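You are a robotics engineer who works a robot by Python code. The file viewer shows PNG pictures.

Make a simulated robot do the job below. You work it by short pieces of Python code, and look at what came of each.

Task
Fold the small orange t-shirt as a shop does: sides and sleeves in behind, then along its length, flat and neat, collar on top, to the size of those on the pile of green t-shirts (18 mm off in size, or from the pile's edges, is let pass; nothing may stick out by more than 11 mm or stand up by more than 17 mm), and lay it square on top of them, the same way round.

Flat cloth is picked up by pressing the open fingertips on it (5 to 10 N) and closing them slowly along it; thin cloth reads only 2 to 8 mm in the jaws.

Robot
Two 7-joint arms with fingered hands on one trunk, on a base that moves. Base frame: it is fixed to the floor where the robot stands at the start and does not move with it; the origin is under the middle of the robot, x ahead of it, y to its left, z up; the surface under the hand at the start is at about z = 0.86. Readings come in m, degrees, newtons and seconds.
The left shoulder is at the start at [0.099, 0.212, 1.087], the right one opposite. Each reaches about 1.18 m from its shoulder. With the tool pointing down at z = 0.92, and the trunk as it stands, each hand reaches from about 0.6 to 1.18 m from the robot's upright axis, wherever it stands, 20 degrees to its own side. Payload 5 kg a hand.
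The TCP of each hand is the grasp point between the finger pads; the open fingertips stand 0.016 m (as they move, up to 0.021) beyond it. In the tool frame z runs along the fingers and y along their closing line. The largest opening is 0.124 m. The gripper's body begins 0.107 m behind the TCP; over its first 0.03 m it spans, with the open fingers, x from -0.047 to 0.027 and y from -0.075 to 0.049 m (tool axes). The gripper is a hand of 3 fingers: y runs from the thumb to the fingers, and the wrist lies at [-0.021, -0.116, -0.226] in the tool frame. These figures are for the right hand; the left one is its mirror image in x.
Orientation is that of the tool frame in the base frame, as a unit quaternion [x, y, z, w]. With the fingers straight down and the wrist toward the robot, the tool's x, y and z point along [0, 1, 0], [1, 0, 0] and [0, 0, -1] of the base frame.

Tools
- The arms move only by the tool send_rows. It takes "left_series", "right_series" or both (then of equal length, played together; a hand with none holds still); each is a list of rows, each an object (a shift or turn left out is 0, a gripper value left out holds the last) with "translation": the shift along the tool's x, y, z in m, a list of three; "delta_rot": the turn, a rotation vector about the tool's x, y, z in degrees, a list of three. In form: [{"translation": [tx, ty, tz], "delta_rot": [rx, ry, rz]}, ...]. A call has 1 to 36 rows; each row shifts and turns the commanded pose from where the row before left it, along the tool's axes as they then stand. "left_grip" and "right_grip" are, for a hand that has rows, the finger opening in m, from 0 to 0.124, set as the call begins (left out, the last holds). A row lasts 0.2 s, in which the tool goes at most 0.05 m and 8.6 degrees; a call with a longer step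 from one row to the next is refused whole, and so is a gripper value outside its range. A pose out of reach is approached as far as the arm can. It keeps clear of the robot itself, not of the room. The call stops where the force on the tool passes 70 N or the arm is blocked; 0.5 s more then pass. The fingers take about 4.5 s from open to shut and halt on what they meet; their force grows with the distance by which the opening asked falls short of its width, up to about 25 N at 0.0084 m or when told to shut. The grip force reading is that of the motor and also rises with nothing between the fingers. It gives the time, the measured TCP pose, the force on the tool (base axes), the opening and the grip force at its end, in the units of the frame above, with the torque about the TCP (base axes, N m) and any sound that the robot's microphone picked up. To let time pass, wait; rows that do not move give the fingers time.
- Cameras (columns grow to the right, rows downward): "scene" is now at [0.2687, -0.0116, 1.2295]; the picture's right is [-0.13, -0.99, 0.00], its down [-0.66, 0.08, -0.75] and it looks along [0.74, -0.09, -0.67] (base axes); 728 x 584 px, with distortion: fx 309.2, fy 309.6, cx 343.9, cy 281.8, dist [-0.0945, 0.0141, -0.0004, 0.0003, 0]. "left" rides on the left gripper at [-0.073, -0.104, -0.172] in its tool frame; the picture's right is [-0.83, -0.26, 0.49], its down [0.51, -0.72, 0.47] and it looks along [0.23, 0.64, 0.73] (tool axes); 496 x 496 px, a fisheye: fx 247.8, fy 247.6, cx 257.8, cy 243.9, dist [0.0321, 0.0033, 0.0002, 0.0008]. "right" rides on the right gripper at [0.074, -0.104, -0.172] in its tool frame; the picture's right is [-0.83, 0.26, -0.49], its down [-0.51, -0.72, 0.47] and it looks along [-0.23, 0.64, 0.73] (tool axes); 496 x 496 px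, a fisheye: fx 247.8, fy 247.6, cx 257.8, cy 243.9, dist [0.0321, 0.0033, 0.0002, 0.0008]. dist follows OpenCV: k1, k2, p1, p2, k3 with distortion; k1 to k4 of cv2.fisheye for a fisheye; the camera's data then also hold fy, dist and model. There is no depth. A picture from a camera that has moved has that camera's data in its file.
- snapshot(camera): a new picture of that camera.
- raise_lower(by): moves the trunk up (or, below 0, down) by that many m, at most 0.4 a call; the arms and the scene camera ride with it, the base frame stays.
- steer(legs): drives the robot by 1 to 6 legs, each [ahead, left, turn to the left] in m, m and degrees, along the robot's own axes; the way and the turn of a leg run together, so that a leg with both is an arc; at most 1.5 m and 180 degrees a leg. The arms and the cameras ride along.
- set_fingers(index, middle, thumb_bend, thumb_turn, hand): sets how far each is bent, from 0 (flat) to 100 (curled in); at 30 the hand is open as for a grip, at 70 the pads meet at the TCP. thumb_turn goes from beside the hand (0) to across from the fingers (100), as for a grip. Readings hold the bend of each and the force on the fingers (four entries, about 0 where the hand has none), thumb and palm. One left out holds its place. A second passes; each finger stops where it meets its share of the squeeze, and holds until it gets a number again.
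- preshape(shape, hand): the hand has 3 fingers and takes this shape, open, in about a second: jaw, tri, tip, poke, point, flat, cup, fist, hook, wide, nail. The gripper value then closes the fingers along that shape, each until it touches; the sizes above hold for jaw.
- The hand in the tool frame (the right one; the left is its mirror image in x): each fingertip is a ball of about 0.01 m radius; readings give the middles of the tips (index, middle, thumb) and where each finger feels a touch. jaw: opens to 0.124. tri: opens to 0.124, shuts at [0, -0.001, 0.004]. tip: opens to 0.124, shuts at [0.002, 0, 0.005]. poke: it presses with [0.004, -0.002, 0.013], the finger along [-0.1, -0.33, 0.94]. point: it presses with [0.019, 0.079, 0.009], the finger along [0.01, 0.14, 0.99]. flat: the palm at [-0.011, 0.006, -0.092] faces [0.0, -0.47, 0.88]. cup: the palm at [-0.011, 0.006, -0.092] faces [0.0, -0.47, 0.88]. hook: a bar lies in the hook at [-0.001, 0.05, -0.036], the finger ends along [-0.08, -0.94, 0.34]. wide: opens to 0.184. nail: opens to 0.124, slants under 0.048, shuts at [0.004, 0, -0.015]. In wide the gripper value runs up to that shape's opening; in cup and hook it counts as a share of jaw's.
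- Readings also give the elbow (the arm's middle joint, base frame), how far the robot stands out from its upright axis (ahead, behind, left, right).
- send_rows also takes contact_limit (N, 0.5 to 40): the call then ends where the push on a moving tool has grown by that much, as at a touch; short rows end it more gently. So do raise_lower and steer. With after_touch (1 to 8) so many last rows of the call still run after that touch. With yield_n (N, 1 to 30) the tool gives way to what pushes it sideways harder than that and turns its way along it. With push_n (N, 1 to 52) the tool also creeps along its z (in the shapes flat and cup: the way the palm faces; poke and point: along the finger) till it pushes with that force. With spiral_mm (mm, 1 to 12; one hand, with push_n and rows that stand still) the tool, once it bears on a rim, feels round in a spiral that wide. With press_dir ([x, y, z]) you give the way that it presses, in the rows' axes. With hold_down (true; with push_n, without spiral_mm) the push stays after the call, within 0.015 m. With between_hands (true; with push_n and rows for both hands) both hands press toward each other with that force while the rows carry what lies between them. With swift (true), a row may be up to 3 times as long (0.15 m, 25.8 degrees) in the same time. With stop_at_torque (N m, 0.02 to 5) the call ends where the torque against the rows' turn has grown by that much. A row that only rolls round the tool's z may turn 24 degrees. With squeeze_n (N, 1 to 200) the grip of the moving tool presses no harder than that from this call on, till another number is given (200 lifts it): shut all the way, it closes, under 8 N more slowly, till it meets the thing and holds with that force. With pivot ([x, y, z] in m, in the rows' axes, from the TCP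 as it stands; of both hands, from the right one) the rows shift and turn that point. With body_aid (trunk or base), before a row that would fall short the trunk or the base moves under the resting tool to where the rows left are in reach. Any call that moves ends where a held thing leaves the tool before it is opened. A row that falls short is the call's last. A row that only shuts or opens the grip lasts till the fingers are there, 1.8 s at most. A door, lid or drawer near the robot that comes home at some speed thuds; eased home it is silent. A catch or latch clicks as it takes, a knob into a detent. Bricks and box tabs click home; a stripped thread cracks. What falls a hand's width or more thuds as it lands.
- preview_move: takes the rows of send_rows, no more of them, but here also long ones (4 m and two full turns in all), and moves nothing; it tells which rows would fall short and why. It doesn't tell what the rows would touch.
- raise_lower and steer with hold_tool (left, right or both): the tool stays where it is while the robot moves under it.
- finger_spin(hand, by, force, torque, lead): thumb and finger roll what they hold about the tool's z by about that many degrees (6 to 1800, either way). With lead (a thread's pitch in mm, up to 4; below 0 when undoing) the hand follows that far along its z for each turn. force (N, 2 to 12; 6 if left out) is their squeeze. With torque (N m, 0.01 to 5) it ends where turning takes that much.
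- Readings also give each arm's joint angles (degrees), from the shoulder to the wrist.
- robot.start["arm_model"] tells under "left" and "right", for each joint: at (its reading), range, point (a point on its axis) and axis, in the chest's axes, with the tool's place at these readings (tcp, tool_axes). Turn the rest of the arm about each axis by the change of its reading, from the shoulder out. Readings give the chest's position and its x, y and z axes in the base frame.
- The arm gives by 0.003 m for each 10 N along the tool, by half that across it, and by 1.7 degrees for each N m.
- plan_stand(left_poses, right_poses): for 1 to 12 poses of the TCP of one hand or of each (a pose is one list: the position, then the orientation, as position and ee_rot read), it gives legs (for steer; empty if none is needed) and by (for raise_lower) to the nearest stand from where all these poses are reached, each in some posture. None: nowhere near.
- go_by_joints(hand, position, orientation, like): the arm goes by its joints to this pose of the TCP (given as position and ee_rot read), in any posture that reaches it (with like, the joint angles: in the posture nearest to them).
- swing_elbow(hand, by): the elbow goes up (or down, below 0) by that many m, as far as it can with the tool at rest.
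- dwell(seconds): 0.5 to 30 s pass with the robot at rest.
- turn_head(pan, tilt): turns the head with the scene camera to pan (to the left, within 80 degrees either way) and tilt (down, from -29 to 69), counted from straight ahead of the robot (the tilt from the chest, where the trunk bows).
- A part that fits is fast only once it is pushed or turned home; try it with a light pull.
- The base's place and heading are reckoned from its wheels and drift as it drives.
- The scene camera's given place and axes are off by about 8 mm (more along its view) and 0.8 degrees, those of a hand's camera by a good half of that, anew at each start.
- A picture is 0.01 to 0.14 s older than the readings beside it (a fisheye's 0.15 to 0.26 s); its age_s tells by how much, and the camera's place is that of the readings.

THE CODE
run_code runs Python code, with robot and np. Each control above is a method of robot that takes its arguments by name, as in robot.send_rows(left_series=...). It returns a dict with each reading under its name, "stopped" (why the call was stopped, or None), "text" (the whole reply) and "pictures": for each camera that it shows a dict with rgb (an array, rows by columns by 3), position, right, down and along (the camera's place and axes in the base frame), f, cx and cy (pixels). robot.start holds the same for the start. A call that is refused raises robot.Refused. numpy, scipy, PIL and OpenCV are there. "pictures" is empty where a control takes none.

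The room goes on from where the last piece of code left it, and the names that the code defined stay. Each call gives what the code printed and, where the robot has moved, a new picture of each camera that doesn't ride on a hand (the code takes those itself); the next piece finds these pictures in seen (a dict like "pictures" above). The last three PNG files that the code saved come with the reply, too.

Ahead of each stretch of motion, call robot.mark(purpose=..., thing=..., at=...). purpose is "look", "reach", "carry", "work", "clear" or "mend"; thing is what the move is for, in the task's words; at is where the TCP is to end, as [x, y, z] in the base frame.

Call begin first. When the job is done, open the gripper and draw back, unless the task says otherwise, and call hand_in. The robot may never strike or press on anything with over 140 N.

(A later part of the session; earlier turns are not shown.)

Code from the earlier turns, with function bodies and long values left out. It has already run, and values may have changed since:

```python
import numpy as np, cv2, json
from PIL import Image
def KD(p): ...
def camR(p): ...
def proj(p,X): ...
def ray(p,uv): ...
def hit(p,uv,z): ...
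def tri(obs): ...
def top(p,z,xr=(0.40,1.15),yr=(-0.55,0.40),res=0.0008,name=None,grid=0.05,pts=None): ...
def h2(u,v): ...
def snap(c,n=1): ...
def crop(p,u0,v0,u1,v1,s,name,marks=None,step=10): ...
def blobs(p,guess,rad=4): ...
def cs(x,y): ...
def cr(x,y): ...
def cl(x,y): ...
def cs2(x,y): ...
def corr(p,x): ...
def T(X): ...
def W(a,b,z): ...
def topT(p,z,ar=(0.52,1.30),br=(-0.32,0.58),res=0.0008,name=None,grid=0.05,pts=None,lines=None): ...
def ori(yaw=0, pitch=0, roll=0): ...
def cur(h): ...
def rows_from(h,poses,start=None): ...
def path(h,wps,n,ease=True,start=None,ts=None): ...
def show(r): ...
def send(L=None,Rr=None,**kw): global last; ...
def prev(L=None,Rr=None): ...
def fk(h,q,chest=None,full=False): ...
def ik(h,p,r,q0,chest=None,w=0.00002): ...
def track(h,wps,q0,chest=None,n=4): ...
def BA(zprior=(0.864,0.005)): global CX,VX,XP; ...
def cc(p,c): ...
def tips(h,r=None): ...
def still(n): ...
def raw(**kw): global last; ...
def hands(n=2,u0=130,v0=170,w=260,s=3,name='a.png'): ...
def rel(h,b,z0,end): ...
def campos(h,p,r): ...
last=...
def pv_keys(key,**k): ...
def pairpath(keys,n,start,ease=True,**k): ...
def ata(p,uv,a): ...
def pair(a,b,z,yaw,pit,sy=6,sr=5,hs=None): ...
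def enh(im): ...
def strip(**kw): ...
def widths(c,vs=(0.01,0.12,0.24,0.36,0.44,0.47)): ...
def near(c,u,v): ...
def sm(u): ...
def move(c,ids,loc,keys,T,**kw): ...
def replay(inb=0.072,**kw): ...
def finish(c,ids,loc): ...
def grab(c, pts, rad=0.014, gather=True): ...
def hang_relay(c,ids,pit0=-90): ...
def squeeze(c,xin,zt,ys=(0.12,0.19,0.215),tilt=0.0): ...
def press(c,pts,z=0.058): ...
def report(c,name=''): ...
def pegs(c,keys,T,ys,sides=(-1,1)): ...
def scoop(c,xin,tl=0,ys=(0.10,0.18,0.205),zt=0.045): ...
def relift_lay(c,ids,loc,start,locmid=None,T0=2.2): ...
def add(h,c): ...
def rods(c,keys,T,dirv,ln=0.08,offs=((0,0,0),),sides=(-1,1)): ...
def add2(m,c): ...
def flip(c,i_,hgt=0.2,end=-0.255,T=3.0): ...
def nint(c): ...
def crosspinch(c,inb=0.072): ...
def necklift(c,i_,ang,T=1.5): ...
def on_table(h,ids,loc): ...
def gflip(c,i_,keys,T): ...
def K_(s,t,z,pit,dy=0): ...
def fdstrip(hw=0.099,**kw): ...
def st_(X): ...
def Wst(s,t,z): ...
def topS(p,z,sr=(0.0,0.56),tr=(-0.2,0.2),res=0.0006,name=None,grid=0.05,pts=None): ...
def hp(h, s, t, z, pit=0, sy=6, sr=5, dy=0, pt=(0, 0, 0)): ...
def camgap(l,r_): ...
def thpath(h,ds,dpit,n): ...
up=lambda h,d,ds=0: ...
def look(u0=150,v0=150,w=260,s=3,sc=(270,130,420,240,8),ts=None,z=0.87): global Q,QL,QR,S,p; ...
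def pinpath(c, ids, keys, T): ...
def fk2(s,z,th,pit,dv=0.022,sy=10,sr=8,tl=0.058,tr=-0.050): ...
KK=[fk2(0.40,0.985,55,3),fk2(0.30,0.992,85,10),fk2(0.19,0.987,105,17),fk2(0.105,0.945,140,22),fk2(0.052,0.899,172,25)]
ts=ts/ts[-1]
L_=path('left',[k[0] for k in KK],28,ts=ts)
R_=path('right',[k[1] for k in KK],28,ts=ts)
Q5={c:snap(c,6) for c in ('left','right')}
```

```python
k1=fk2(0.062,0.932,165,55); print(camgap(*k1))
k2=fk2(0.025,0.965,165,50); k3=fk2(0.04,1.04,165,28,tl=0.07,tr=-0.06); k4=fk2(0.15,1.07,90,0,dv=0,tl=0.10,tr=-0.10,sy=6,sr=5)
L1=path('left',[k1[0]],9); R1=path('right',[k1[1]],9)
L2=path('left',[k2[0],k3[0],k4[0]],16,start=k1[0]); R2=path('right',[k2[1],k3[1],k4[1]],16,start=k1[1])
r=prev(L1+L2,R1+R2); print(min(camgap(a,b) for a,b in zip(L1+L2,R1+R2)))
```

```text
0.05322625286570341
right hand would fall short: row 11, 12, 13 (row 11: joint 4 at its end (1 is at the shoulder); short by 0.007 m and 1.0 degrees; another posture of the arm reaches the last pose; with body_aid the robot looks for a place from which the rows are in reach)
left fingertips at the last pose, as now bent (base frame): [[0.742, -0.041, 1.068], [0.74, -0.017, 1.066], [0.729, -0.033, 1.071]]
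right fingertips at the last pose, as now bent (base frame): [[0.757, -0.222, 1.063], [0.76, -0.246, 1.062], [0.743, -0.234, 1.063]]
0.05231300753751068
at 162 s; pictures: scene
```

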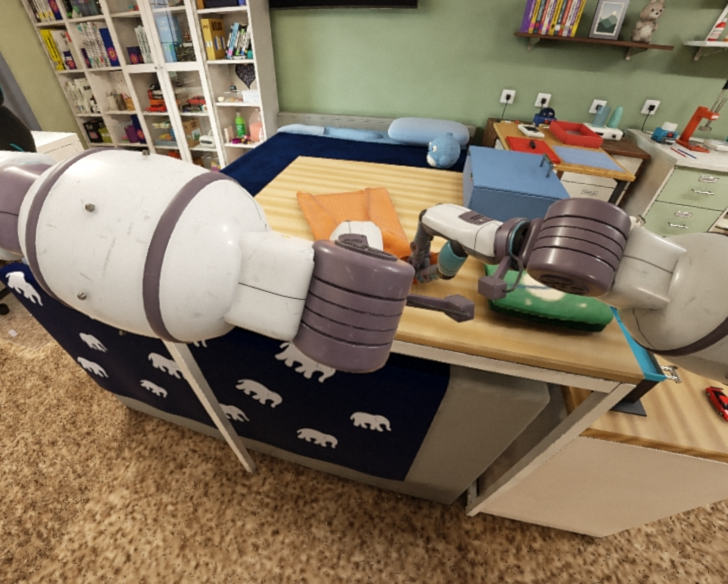

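```python
for kk_ in [((0.037,0.935,58),(0.048,0.975,40),(0.07,1.03,20)),((0.04,0.935,56),(0.05,0.975,36),(0.07,1.03,16))]:
    k2=fk2(kk_[0][0],kk_[0][1],165,kk_[0][2],dv=0.03); k3=fk2(kk_[1][0],kk_[1][1],165,kk_[1][2],dv=0.03,tl=0.065,tr=-0.055); k3b=fk2(kk_[2][0],kk_[2][1],165,kk_[2][2],tl=0.08,tr=-0.07)
    L2=path('left',[k2[0],k3[0],k3b[0],k4[0]],18,start=k1[0]); R2=path('right',[k2[1],k3[1],k3b[1],k4[1]],18,start=k1[1])
    r=robot.preview_move(left_series=rows_from('left',L1+L2),right_series=rows_from('right',R1+R2)); print([l for l in r['text'].split('\n') if 'fingertips' not in l])
```

```text
['every row is in reach']
['every row is in reach']
at 162 s; pictures: scene
```

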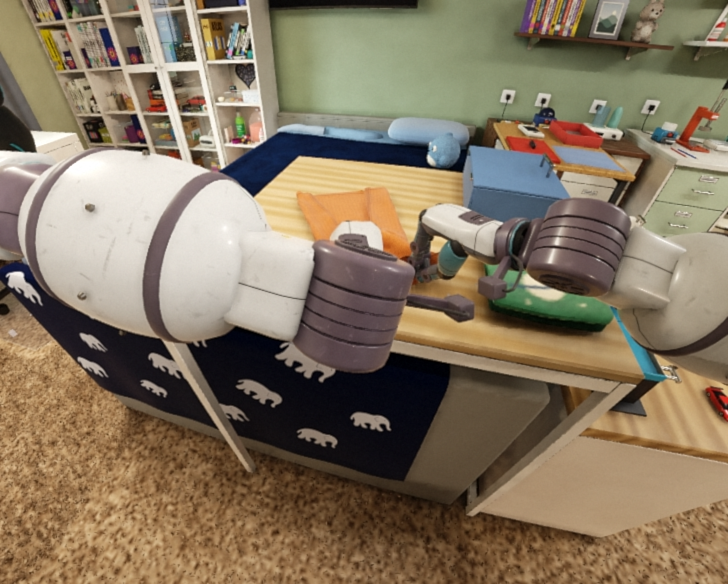

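```python
print(last['left_elbow'],last['right_elbow'])
for h,i in (('left',0),('right',1)): track(h,[k1[i],k2[i]],last[h+'_joint angles'])
```

```text
[0.546, 0.378, 1.1369] [0.2469, -0.6521, 0.969]
left [0.63 0.16 0.93] [ 157.    2. -133.  137.   18. -109.  141.] 0.0 elbow [0.41 0.38 1.32]
left [0.6  0.15 0.94] [ 161.   -3. -134.  139.   23. -112.  147.] 0.0 elbow [0.41 0.34 1.34]
right [0.7  0.08 0.93] [ 53.  68. -31. 141. -13. -38.  74.] 0.0 elbow [ 0.42 -0.53  0.91]
right [0.68 0.07 0.93] [ 49.  70. -28. 143. -17. -39.  77.] 0.0 elbow [ 0.41 -0.54  0.92]
at 162 s; pictures: none, as the robot has not moved
```

```python
r=send(L1,R1)
Q0=hands(1,60,60,390,2,'b.png')
robot.mark(purpose='mend',thing='orange t-shirt: let go of the collar and rise over the strip',at=[float(x) for x in Wst(0.15,0,1.07)])
if r['stopped'] is None:
    r=send([k1[0]]*7+L2,[k1[1]]*7+R2,left_grip=0.06,right_grip=0.06)
    Q=hands(3,60,60,430,2,'a.png'); QL=cc(Q['left'],'left'); QR=cc(Q['right'],'right')
    Image.fromarray(np.hstack([enh(topS(q,0.875,(-0.1,0.5),(-0.2,0.2),0.0006)) for q in (QL,QR)])).save('c.png')
```

```text
t 164.3 stopped None
left T [0.6263 0.1608 0.9356] z [ 0.76  0.29 -0.58] y [0.57 0.13 0.81] F [0.4 0.2 0. ] gap 0.0042 gf 25.2 ff [0.1, 0.0, 0.1, 0.0, 0.1, 0.1]
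right T [0.6985 0.0778 0.9245] z [ 0.62  0.52 -0.59] y [0.4  0.44 0.81] F [ 0.1  0.1 -0.8] gap 0.0 gf 24.5 ff [0.0, 0.1, 0.0, 0.1, 0.0, 0.0]
t 170.3 stopped None
left T [0.6897 0.2467 1.0698] z [ 0.03 -0.08 -1.  ] y [ 0.92  0.4  -0.  ] F [ 0.1  0.2 -0.4] gap 0.0582 gf 0.0 ff [0.1, 0.1, 0.0, 0.1, 0.1, 0.0]
right T [0.7889 0.0734 1.0669] z [-0.05  0.07 -1.  ] y [0.81 0.59 0.  ] F [-0.1  0.2 -0.1] gap 0.0602 gf 0.0 ff [0.0, 0.0, 0.0, 0.0, 0.0, 0.0]
at 170 s; pictures: scene, b.png, a.png, c.png
```

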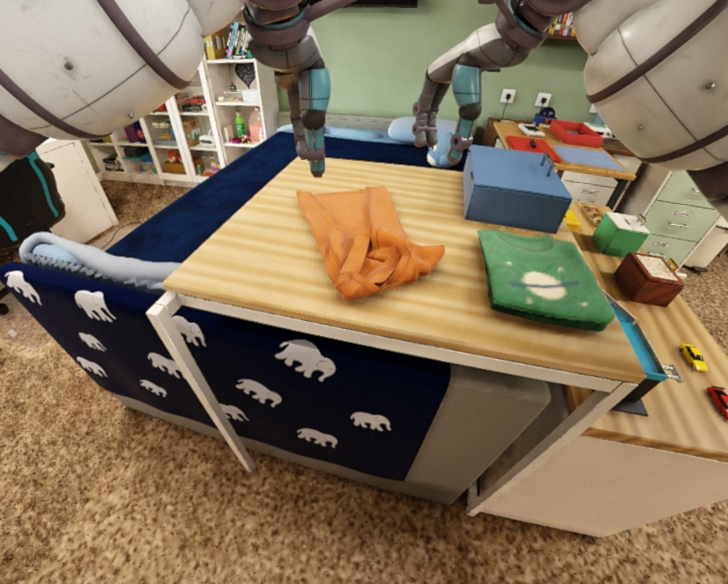

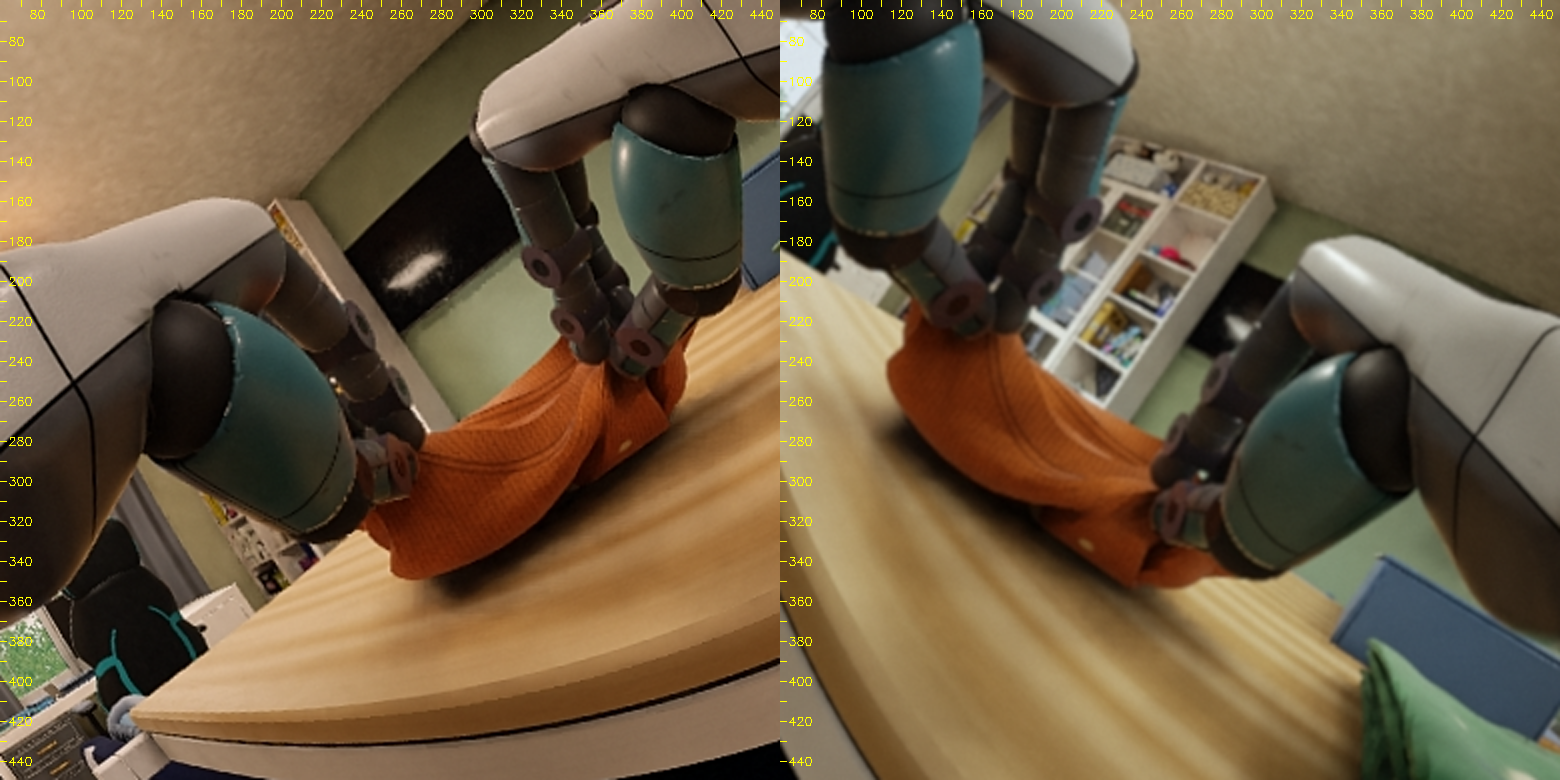

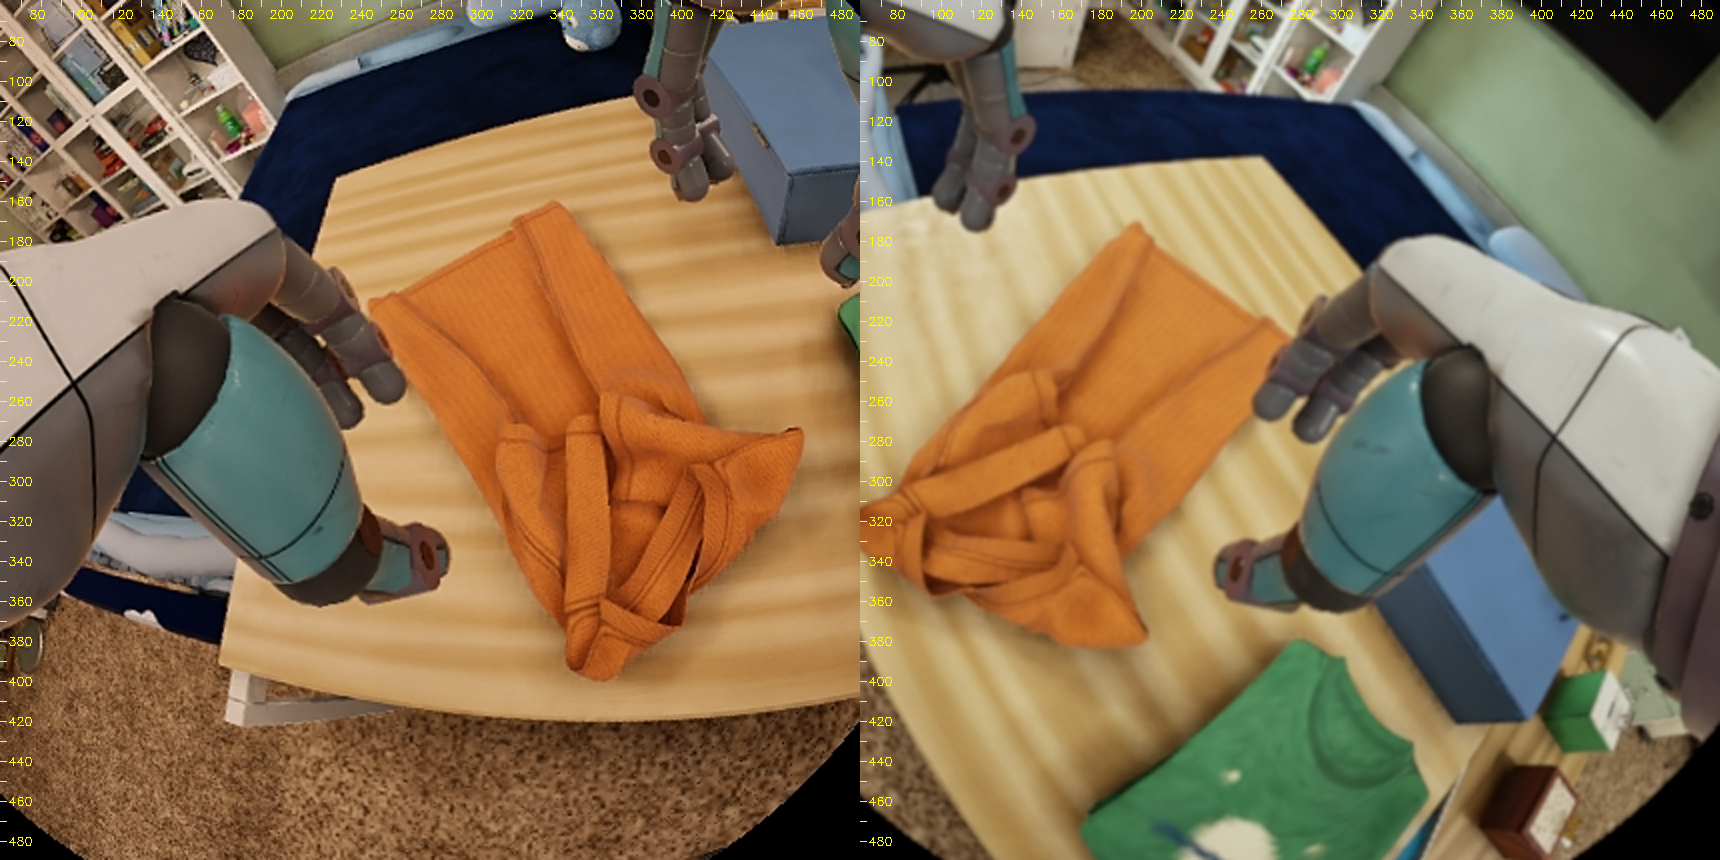

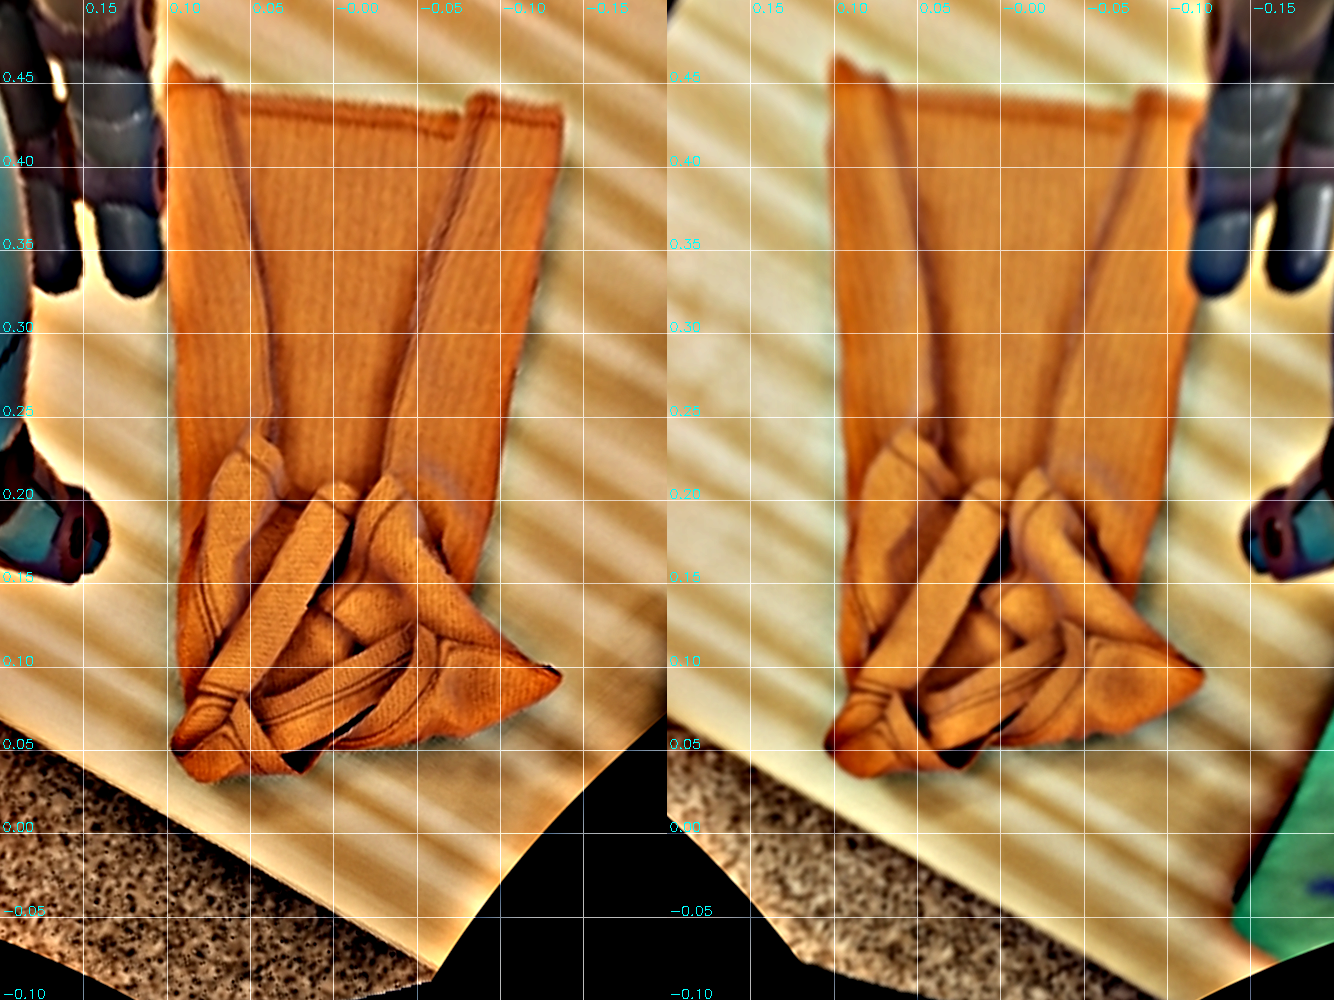

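```python
Q5={c:snap(c,10) for c in ('left','right')}; QL=cc(Q5['left'],'left'); QR=cc(Q5['right'],'right')
crop(Q5['left'],290,240,470,410,7,'a.png'); crop(Q5['left'],230,145,400,290,7,'b.png')
p=snap('scene',8); S=cc(p,'scene'); crop(p,285,175,455,315,8,'s.png');
```

```text
at 170 s; pictures: a.png, b.png, s.png
```

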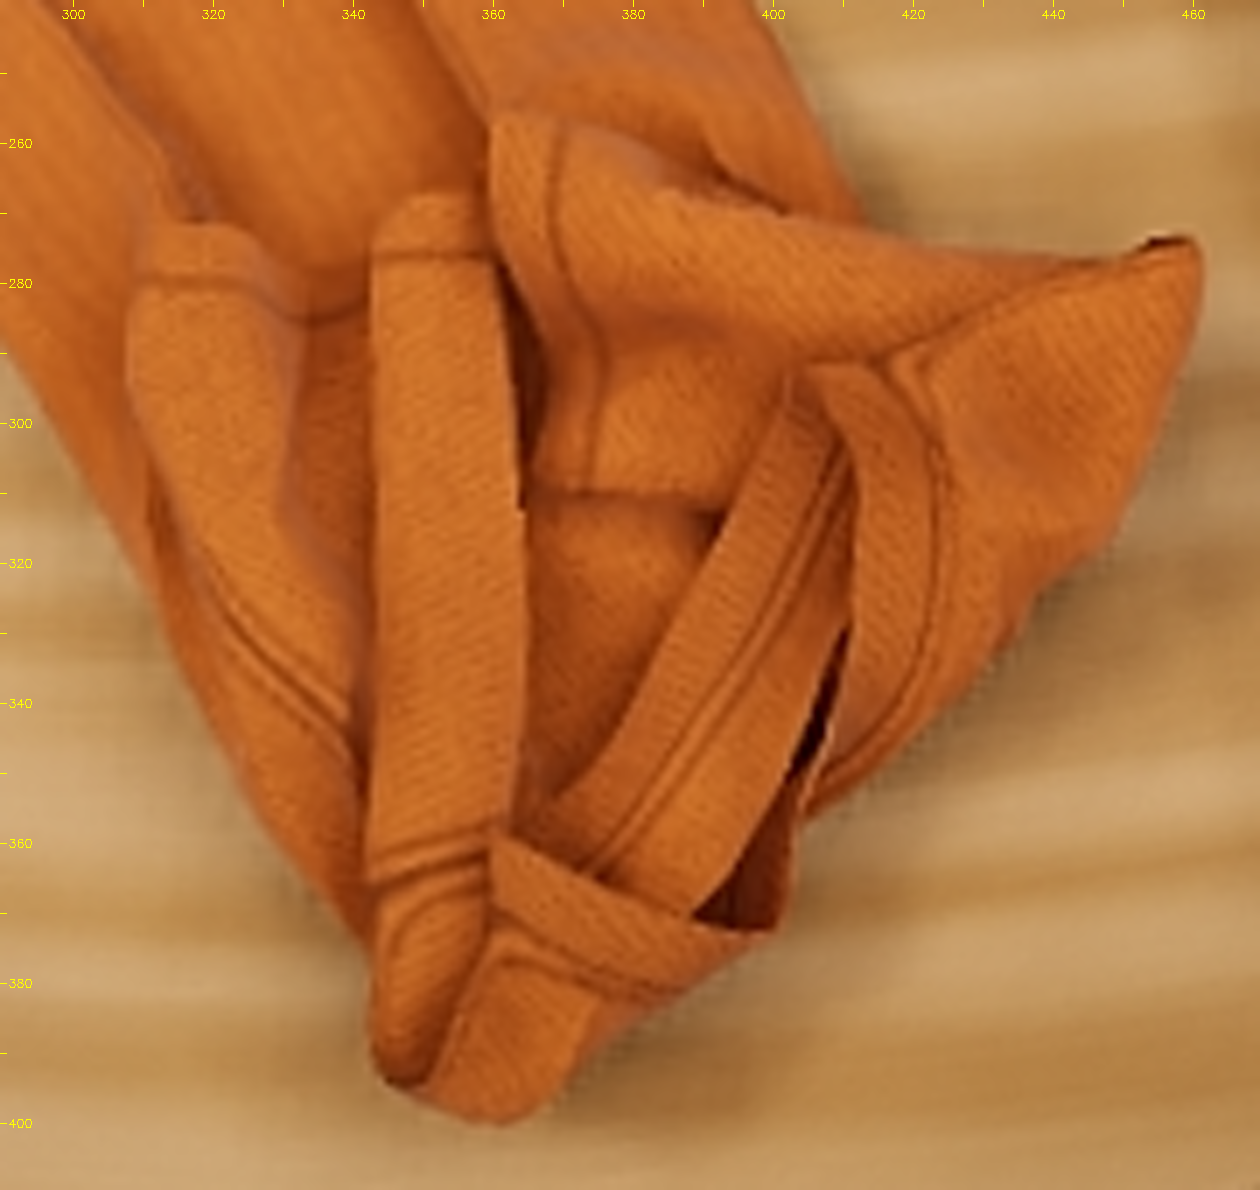

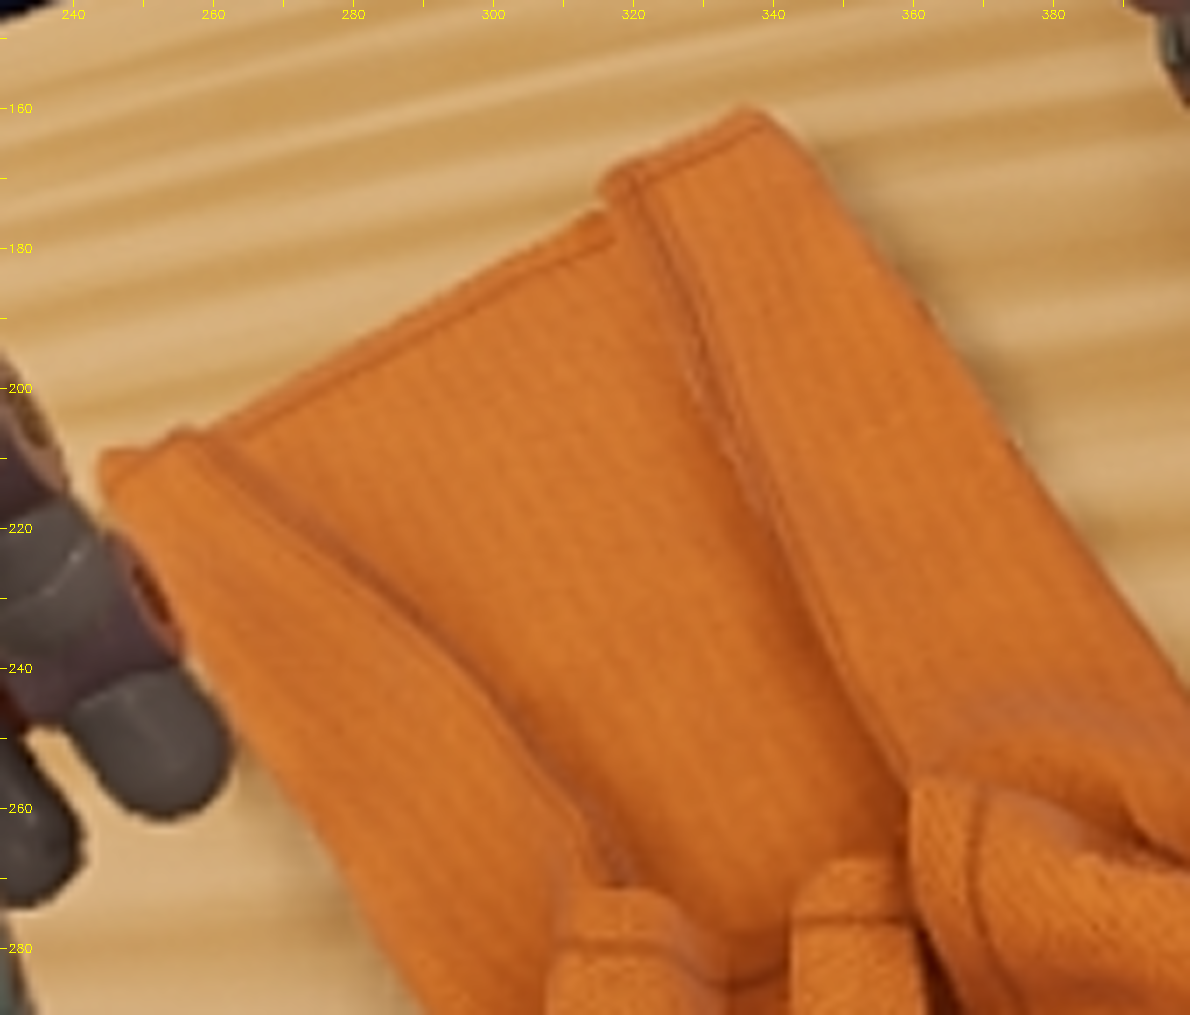

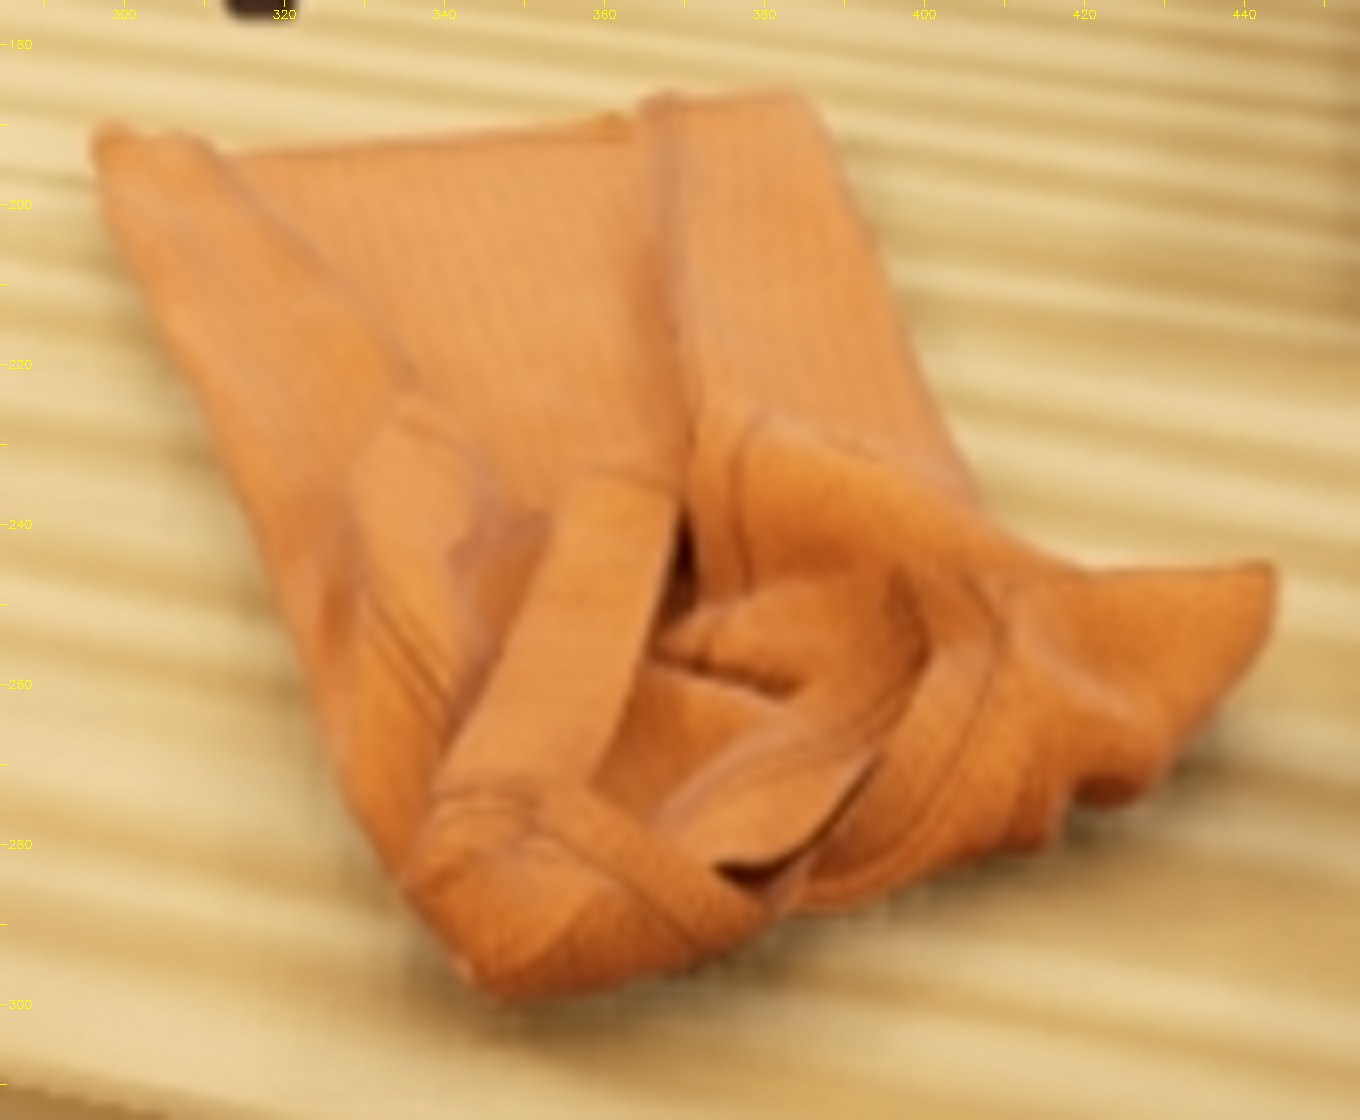

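```python
Image.fromarray(np.hstack([crop(Q5['left'],235,150,355,250,7,None),crop(Q5['right'],165,160,285,260,7,None)])).save('a.png')
crop(p,290,178,400,228,13,'s.png');
print(st_(QL['position']).round(3),st_(QR['position']).round(3),st_(S['position']).round(3))
```

```text
[0.044 0.056 1.237] [ 0.04  -0.052  1.251] [-0.309  0.181  1.226]
at 170 s; pictures: a.png, s.png
```

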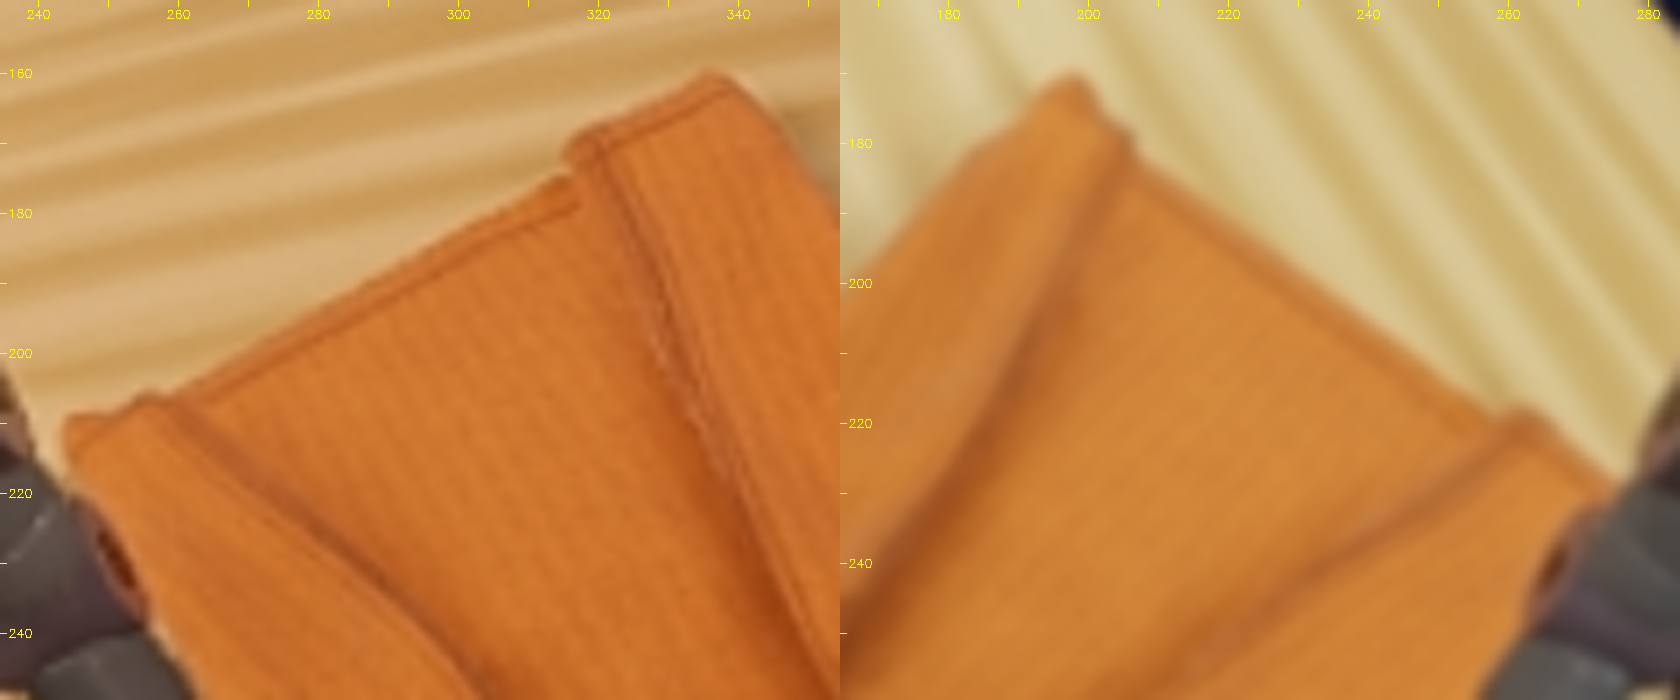

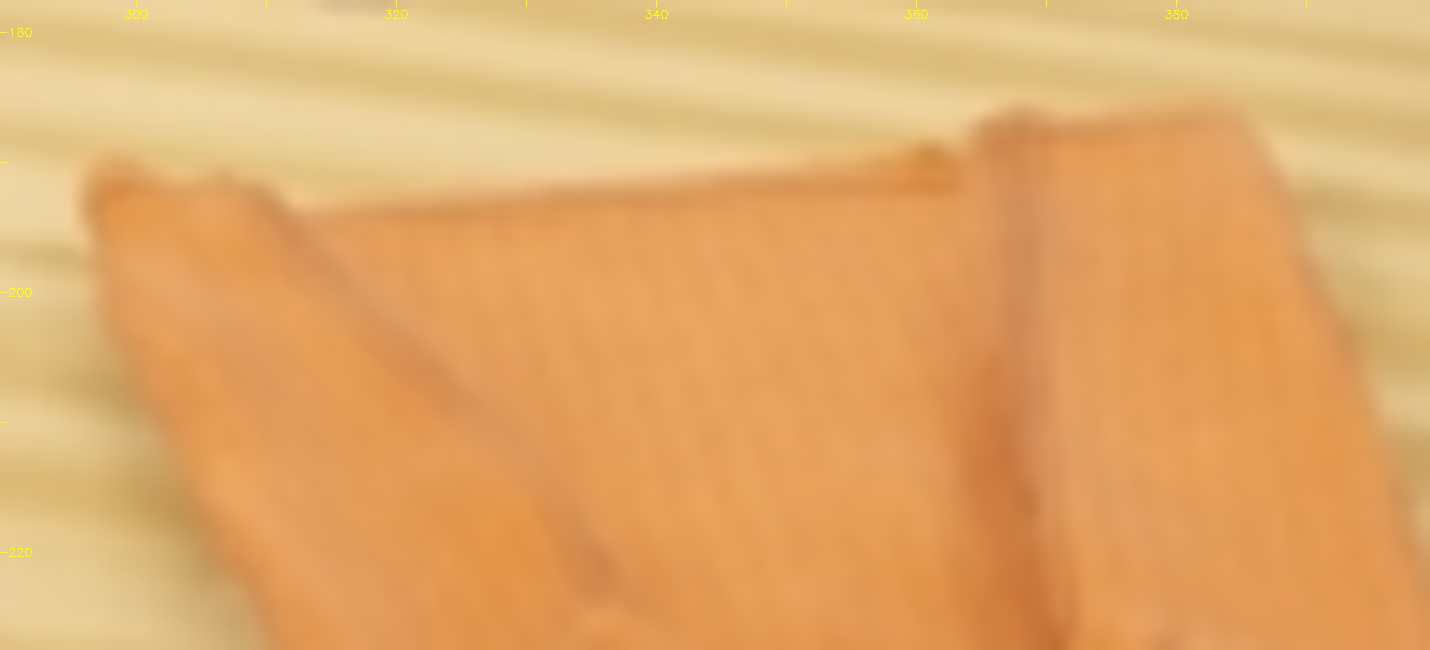

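```python
TH=np.array([0,-0.0345,0.004])
kw=dict(pit=16,sy=5,sr=20,pt=TH)
a0=hp('left',0.402,0.079,0.915,**kw); b0=hp('right',0.397,-0.096,0.915,**kw)
a1=hp('left',0.402,0.079,0.883,**kw); b1=hp('right',0.397,-0.096,0.883,**kw)
a2=hp('left',0.402,0.005,0.883,**kw); b2=hp('right',0.397,-0.066,0.883,**kw)
print(camgap(a1,b1),camgap(a2,b2))
r=prev([a0,a1,a2],[b0,b1,b2])
if 'fall short' not in r['text']:
    robot.mark(purpose='mend',thing='orange t-shirt: stroke the side flaps in at the hem',at=[float(x) for x in (a1[0]+b1[0])/2])
    r=send(path('left',[a0,a1],16),path('right',[b0,b1],16),left_grip=0.045,right_grip=0.045)
    look(100,130,350,2,sc=(270,140,450,310,6),ts=((0.2,0.52),(-0.18,0.16),0.0005),z=0.875)
    for h in Q: print(h,st_(tips(h)).round(4))
```

```text
0.16955763124157355 0.0657464373904788
every row is in reach
left fingertips at the last pose, as now bent (base frame): [[1.066, -0.097, 0.906], [1.068, -0.073, 0.899], [0.99, -0.092, 0.883]]
right fingertips at the last pose, as now bent (base frame): [[1.066, -0.139, 0.901], [1.074, -0.161, 0.894], [0.993, -0.165, 0.877]]
t 174.5 stopped stopped in row 15 (right hand): the arm was blocked (forearm on something outside); the commanded pose is now the measured one
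left T [0.947  0.3679 0.9408] z [ 0.36 -0.17 -0.92] y [0.87 0.4  0.27] F [-0.1 -0.   0.1] gap 0.0429 gf 0.0 ff [0.0, 0.0, 0.0, 0.0, 0.0, 0.1]
right T [1.0303 0.2169 0.9455] z [ 0.03  0.4  -0.92] y [0.79 0.55 0.27] F [-0.  -0.2 -0.1] gap 0.0454 gf 0.1 ff [0.0, 0.1, 0.0, 0.0, 0.1, 0.0]
left [[0.464  0.0632 0.9471]
 [0.4673 0.0878 0.9399]
 [0.4021 0.078  0.9282]]
right [[ 0.4603 -0.084   0.9524]
 [ 0.4645 -0.1056  0.9453]
 [ 0.3988 -0.0984  0.934 ]]
at 175 s; hardest press of base, trunk or arm so far: 63 N; pictures: scene, a.png, s.png, b.png
```

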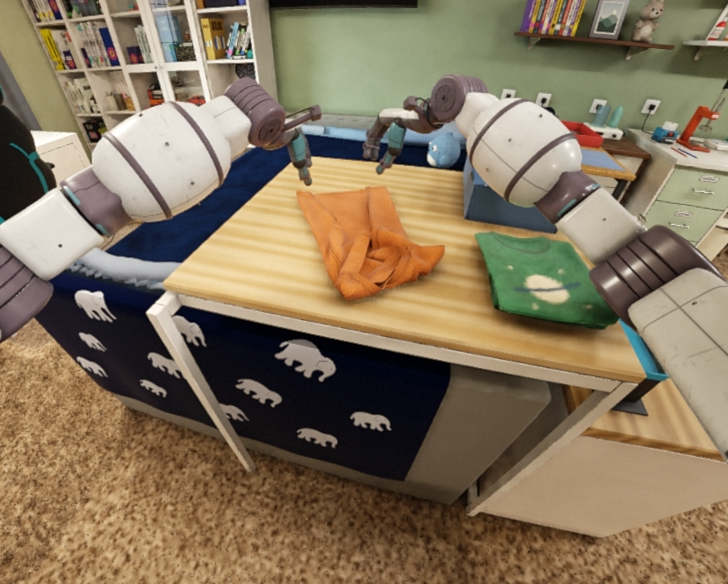

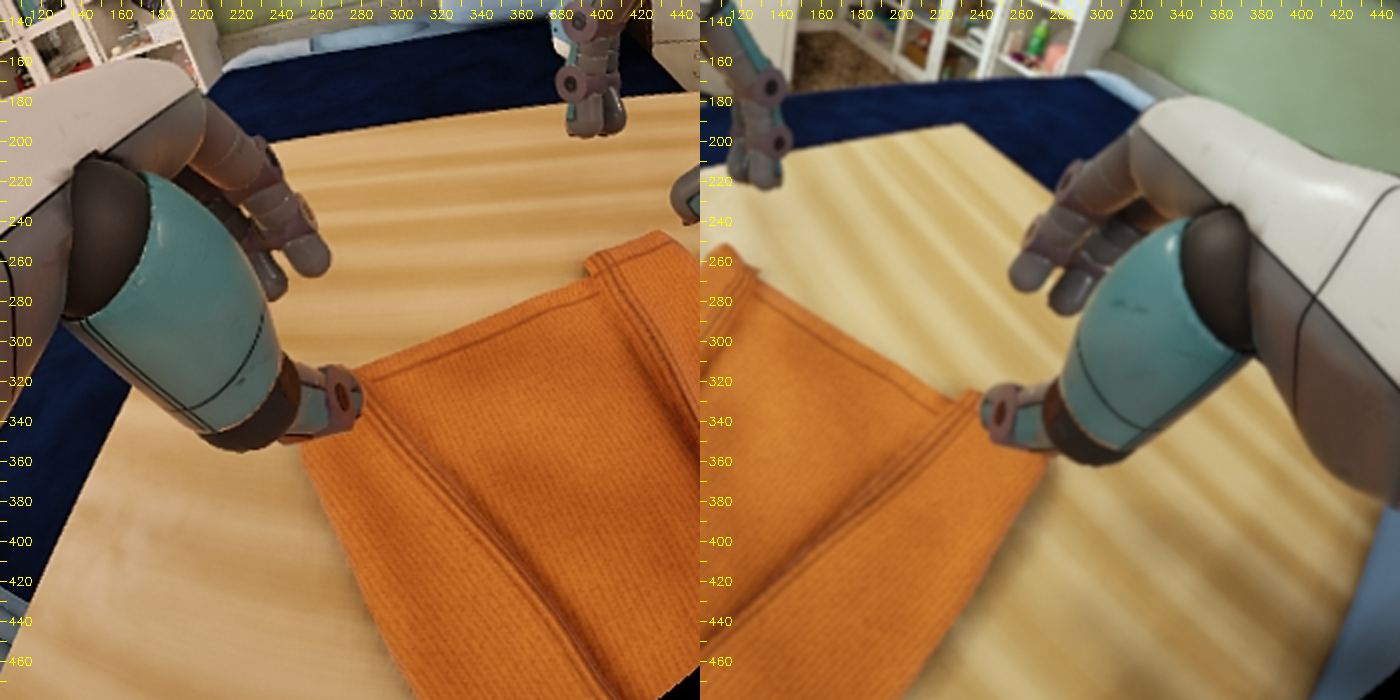

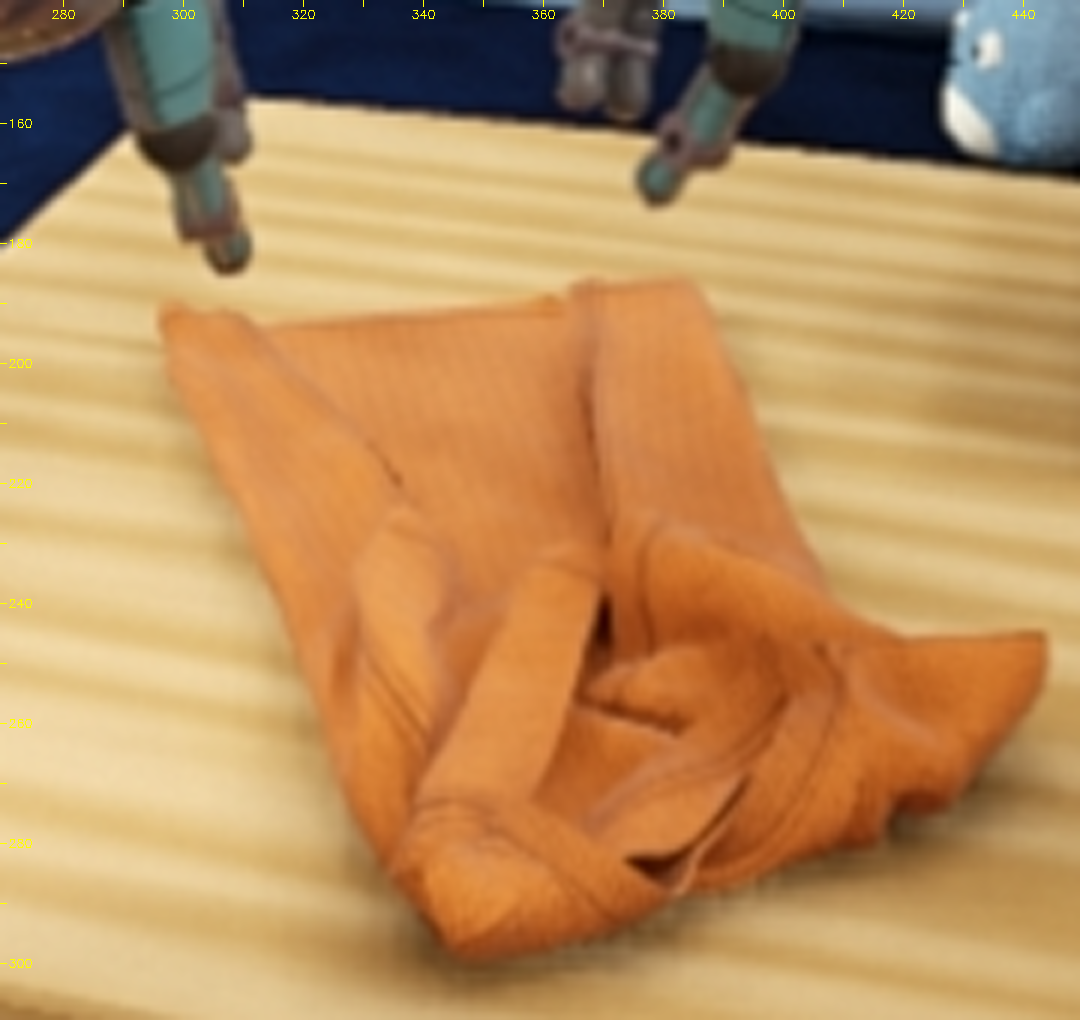

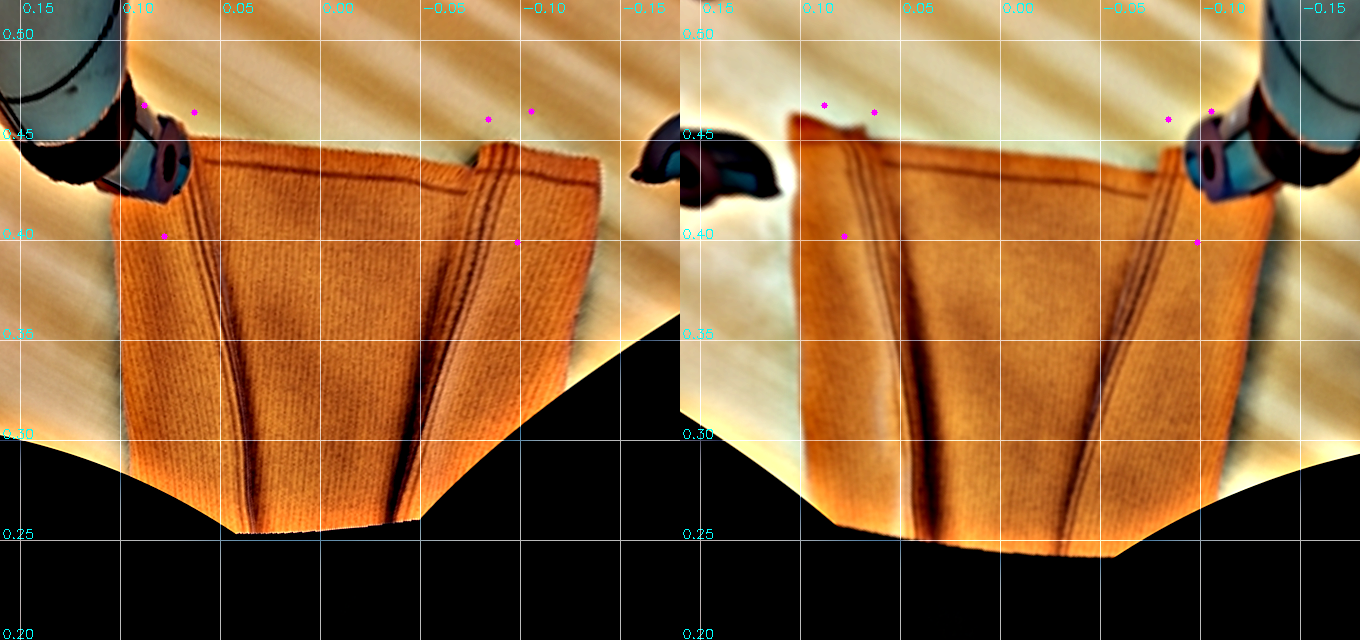

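```python
print(last['text'])
print('elbow T',T(np.array(last['right_elbow'])),T(np.array(last['left_elbow'])))
p=snap('scene',6); S=cc(p,'scene'); crop(p,440,130,728,420,4,'s.png')
Q5={c:snap(c,4) for c in ('left','right')}
Image.fromarray(np.hstack([cv2.resize(Q5[c]['rgb'],None,fx=1.7,fy=1.7) for c in Q5])).save('a.png')
```

```text
time: 174.5
left_position: [1.0158, -0.0172, 0.9408]
left_ee_rot: [0.691, 0.693, -0.01, 0.203]
left_contact_force: [-0.1, 0.0, 0.1]
left_wrist_torque: [0.01, 0.0, 0.0]
left_finger_gap: 0.0429
left_grip_force: 0.0
left_shape: jaw
left_bend: [56.0, 55.0, 57.0, 100.0]
left_finger forces: [0.0, 0.0, 0.0, 0.0, 0.0, 0.1]
left_fingertips: [[-0.0092, 0.0323, 0.0055], [0.0166, 0.0314, 0.0048], [-0.0001, -0.0334, 0.004]]
left_joint angles: [115.2, 23.9, -69.0, 77.9, 42.7, -59.2, 62.4]
left_elbow: [0.5442, 0.375, 1.013]
right_position: [1.0359, -0.1885, 0.9455]
right_ee_rot: [0.593, 0.779, 0.201, -0.036]
right_contact_force: [-0.1, -0.2, -0.1]
right_wrist_torque: [0.06, -0.04, 0.0]
right_finger_gap: 0.0454
right_grip_force: 0.1
right_shape: jaw
right_bend: [55.0, 56.0, 55.0, 100.0]
right_finger forces: [0.0, 0.1, 0.0, 0.0, 0.1, 0.0]
right_fingertips: [[0.0082, 0.032, 0.0045], [-0.0149, 0.0322, 0.0049], [-0.0004, -0.0332, 0.0026]]
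right_joint angles: [107.7, 34.0, -50.0, 68.5, 69.6, -55.2, 14.2]
right_elbow: [0.497, -0.4571, 0.9772]
left joints allow a turn about the tool's z of: [110.0, -110.0]
right joints allow a turn about the tool's z of: [120.0, -60.0]
the right forearm leant on something, up to 66 N
trunk travel left (down, up): [-0.275, 0.289]
robot x, y, heading: [-0.0032, -0.0008, -0.0]
stands out: [1.11, 0.3, 0.47, 0.55]
chest position: [0.0822, 0.0, 1.0979]
chest axes: [[0.8077, 0.0001, -0.5896], [-0.0001, 1.0, -0.0001], [0.5896, 0.0001, 0.8077]]
head pan, tilt: [-7.3, 41.8]
hardest press of base, trunk or arm so far: 63 N
stops so far: 1
stopped in row 15 (right hand): the arm was blocked (forearm on something outside); the commanded pose is now the measured one
elbow T [ 0.6328687  -0.23542857  0.9772    ] [0.36216848 0.55282243 1.013     ]
at 175 s; hardest press of base, trunk or arm so far: 63 N; pictures: s.png, a.png
```

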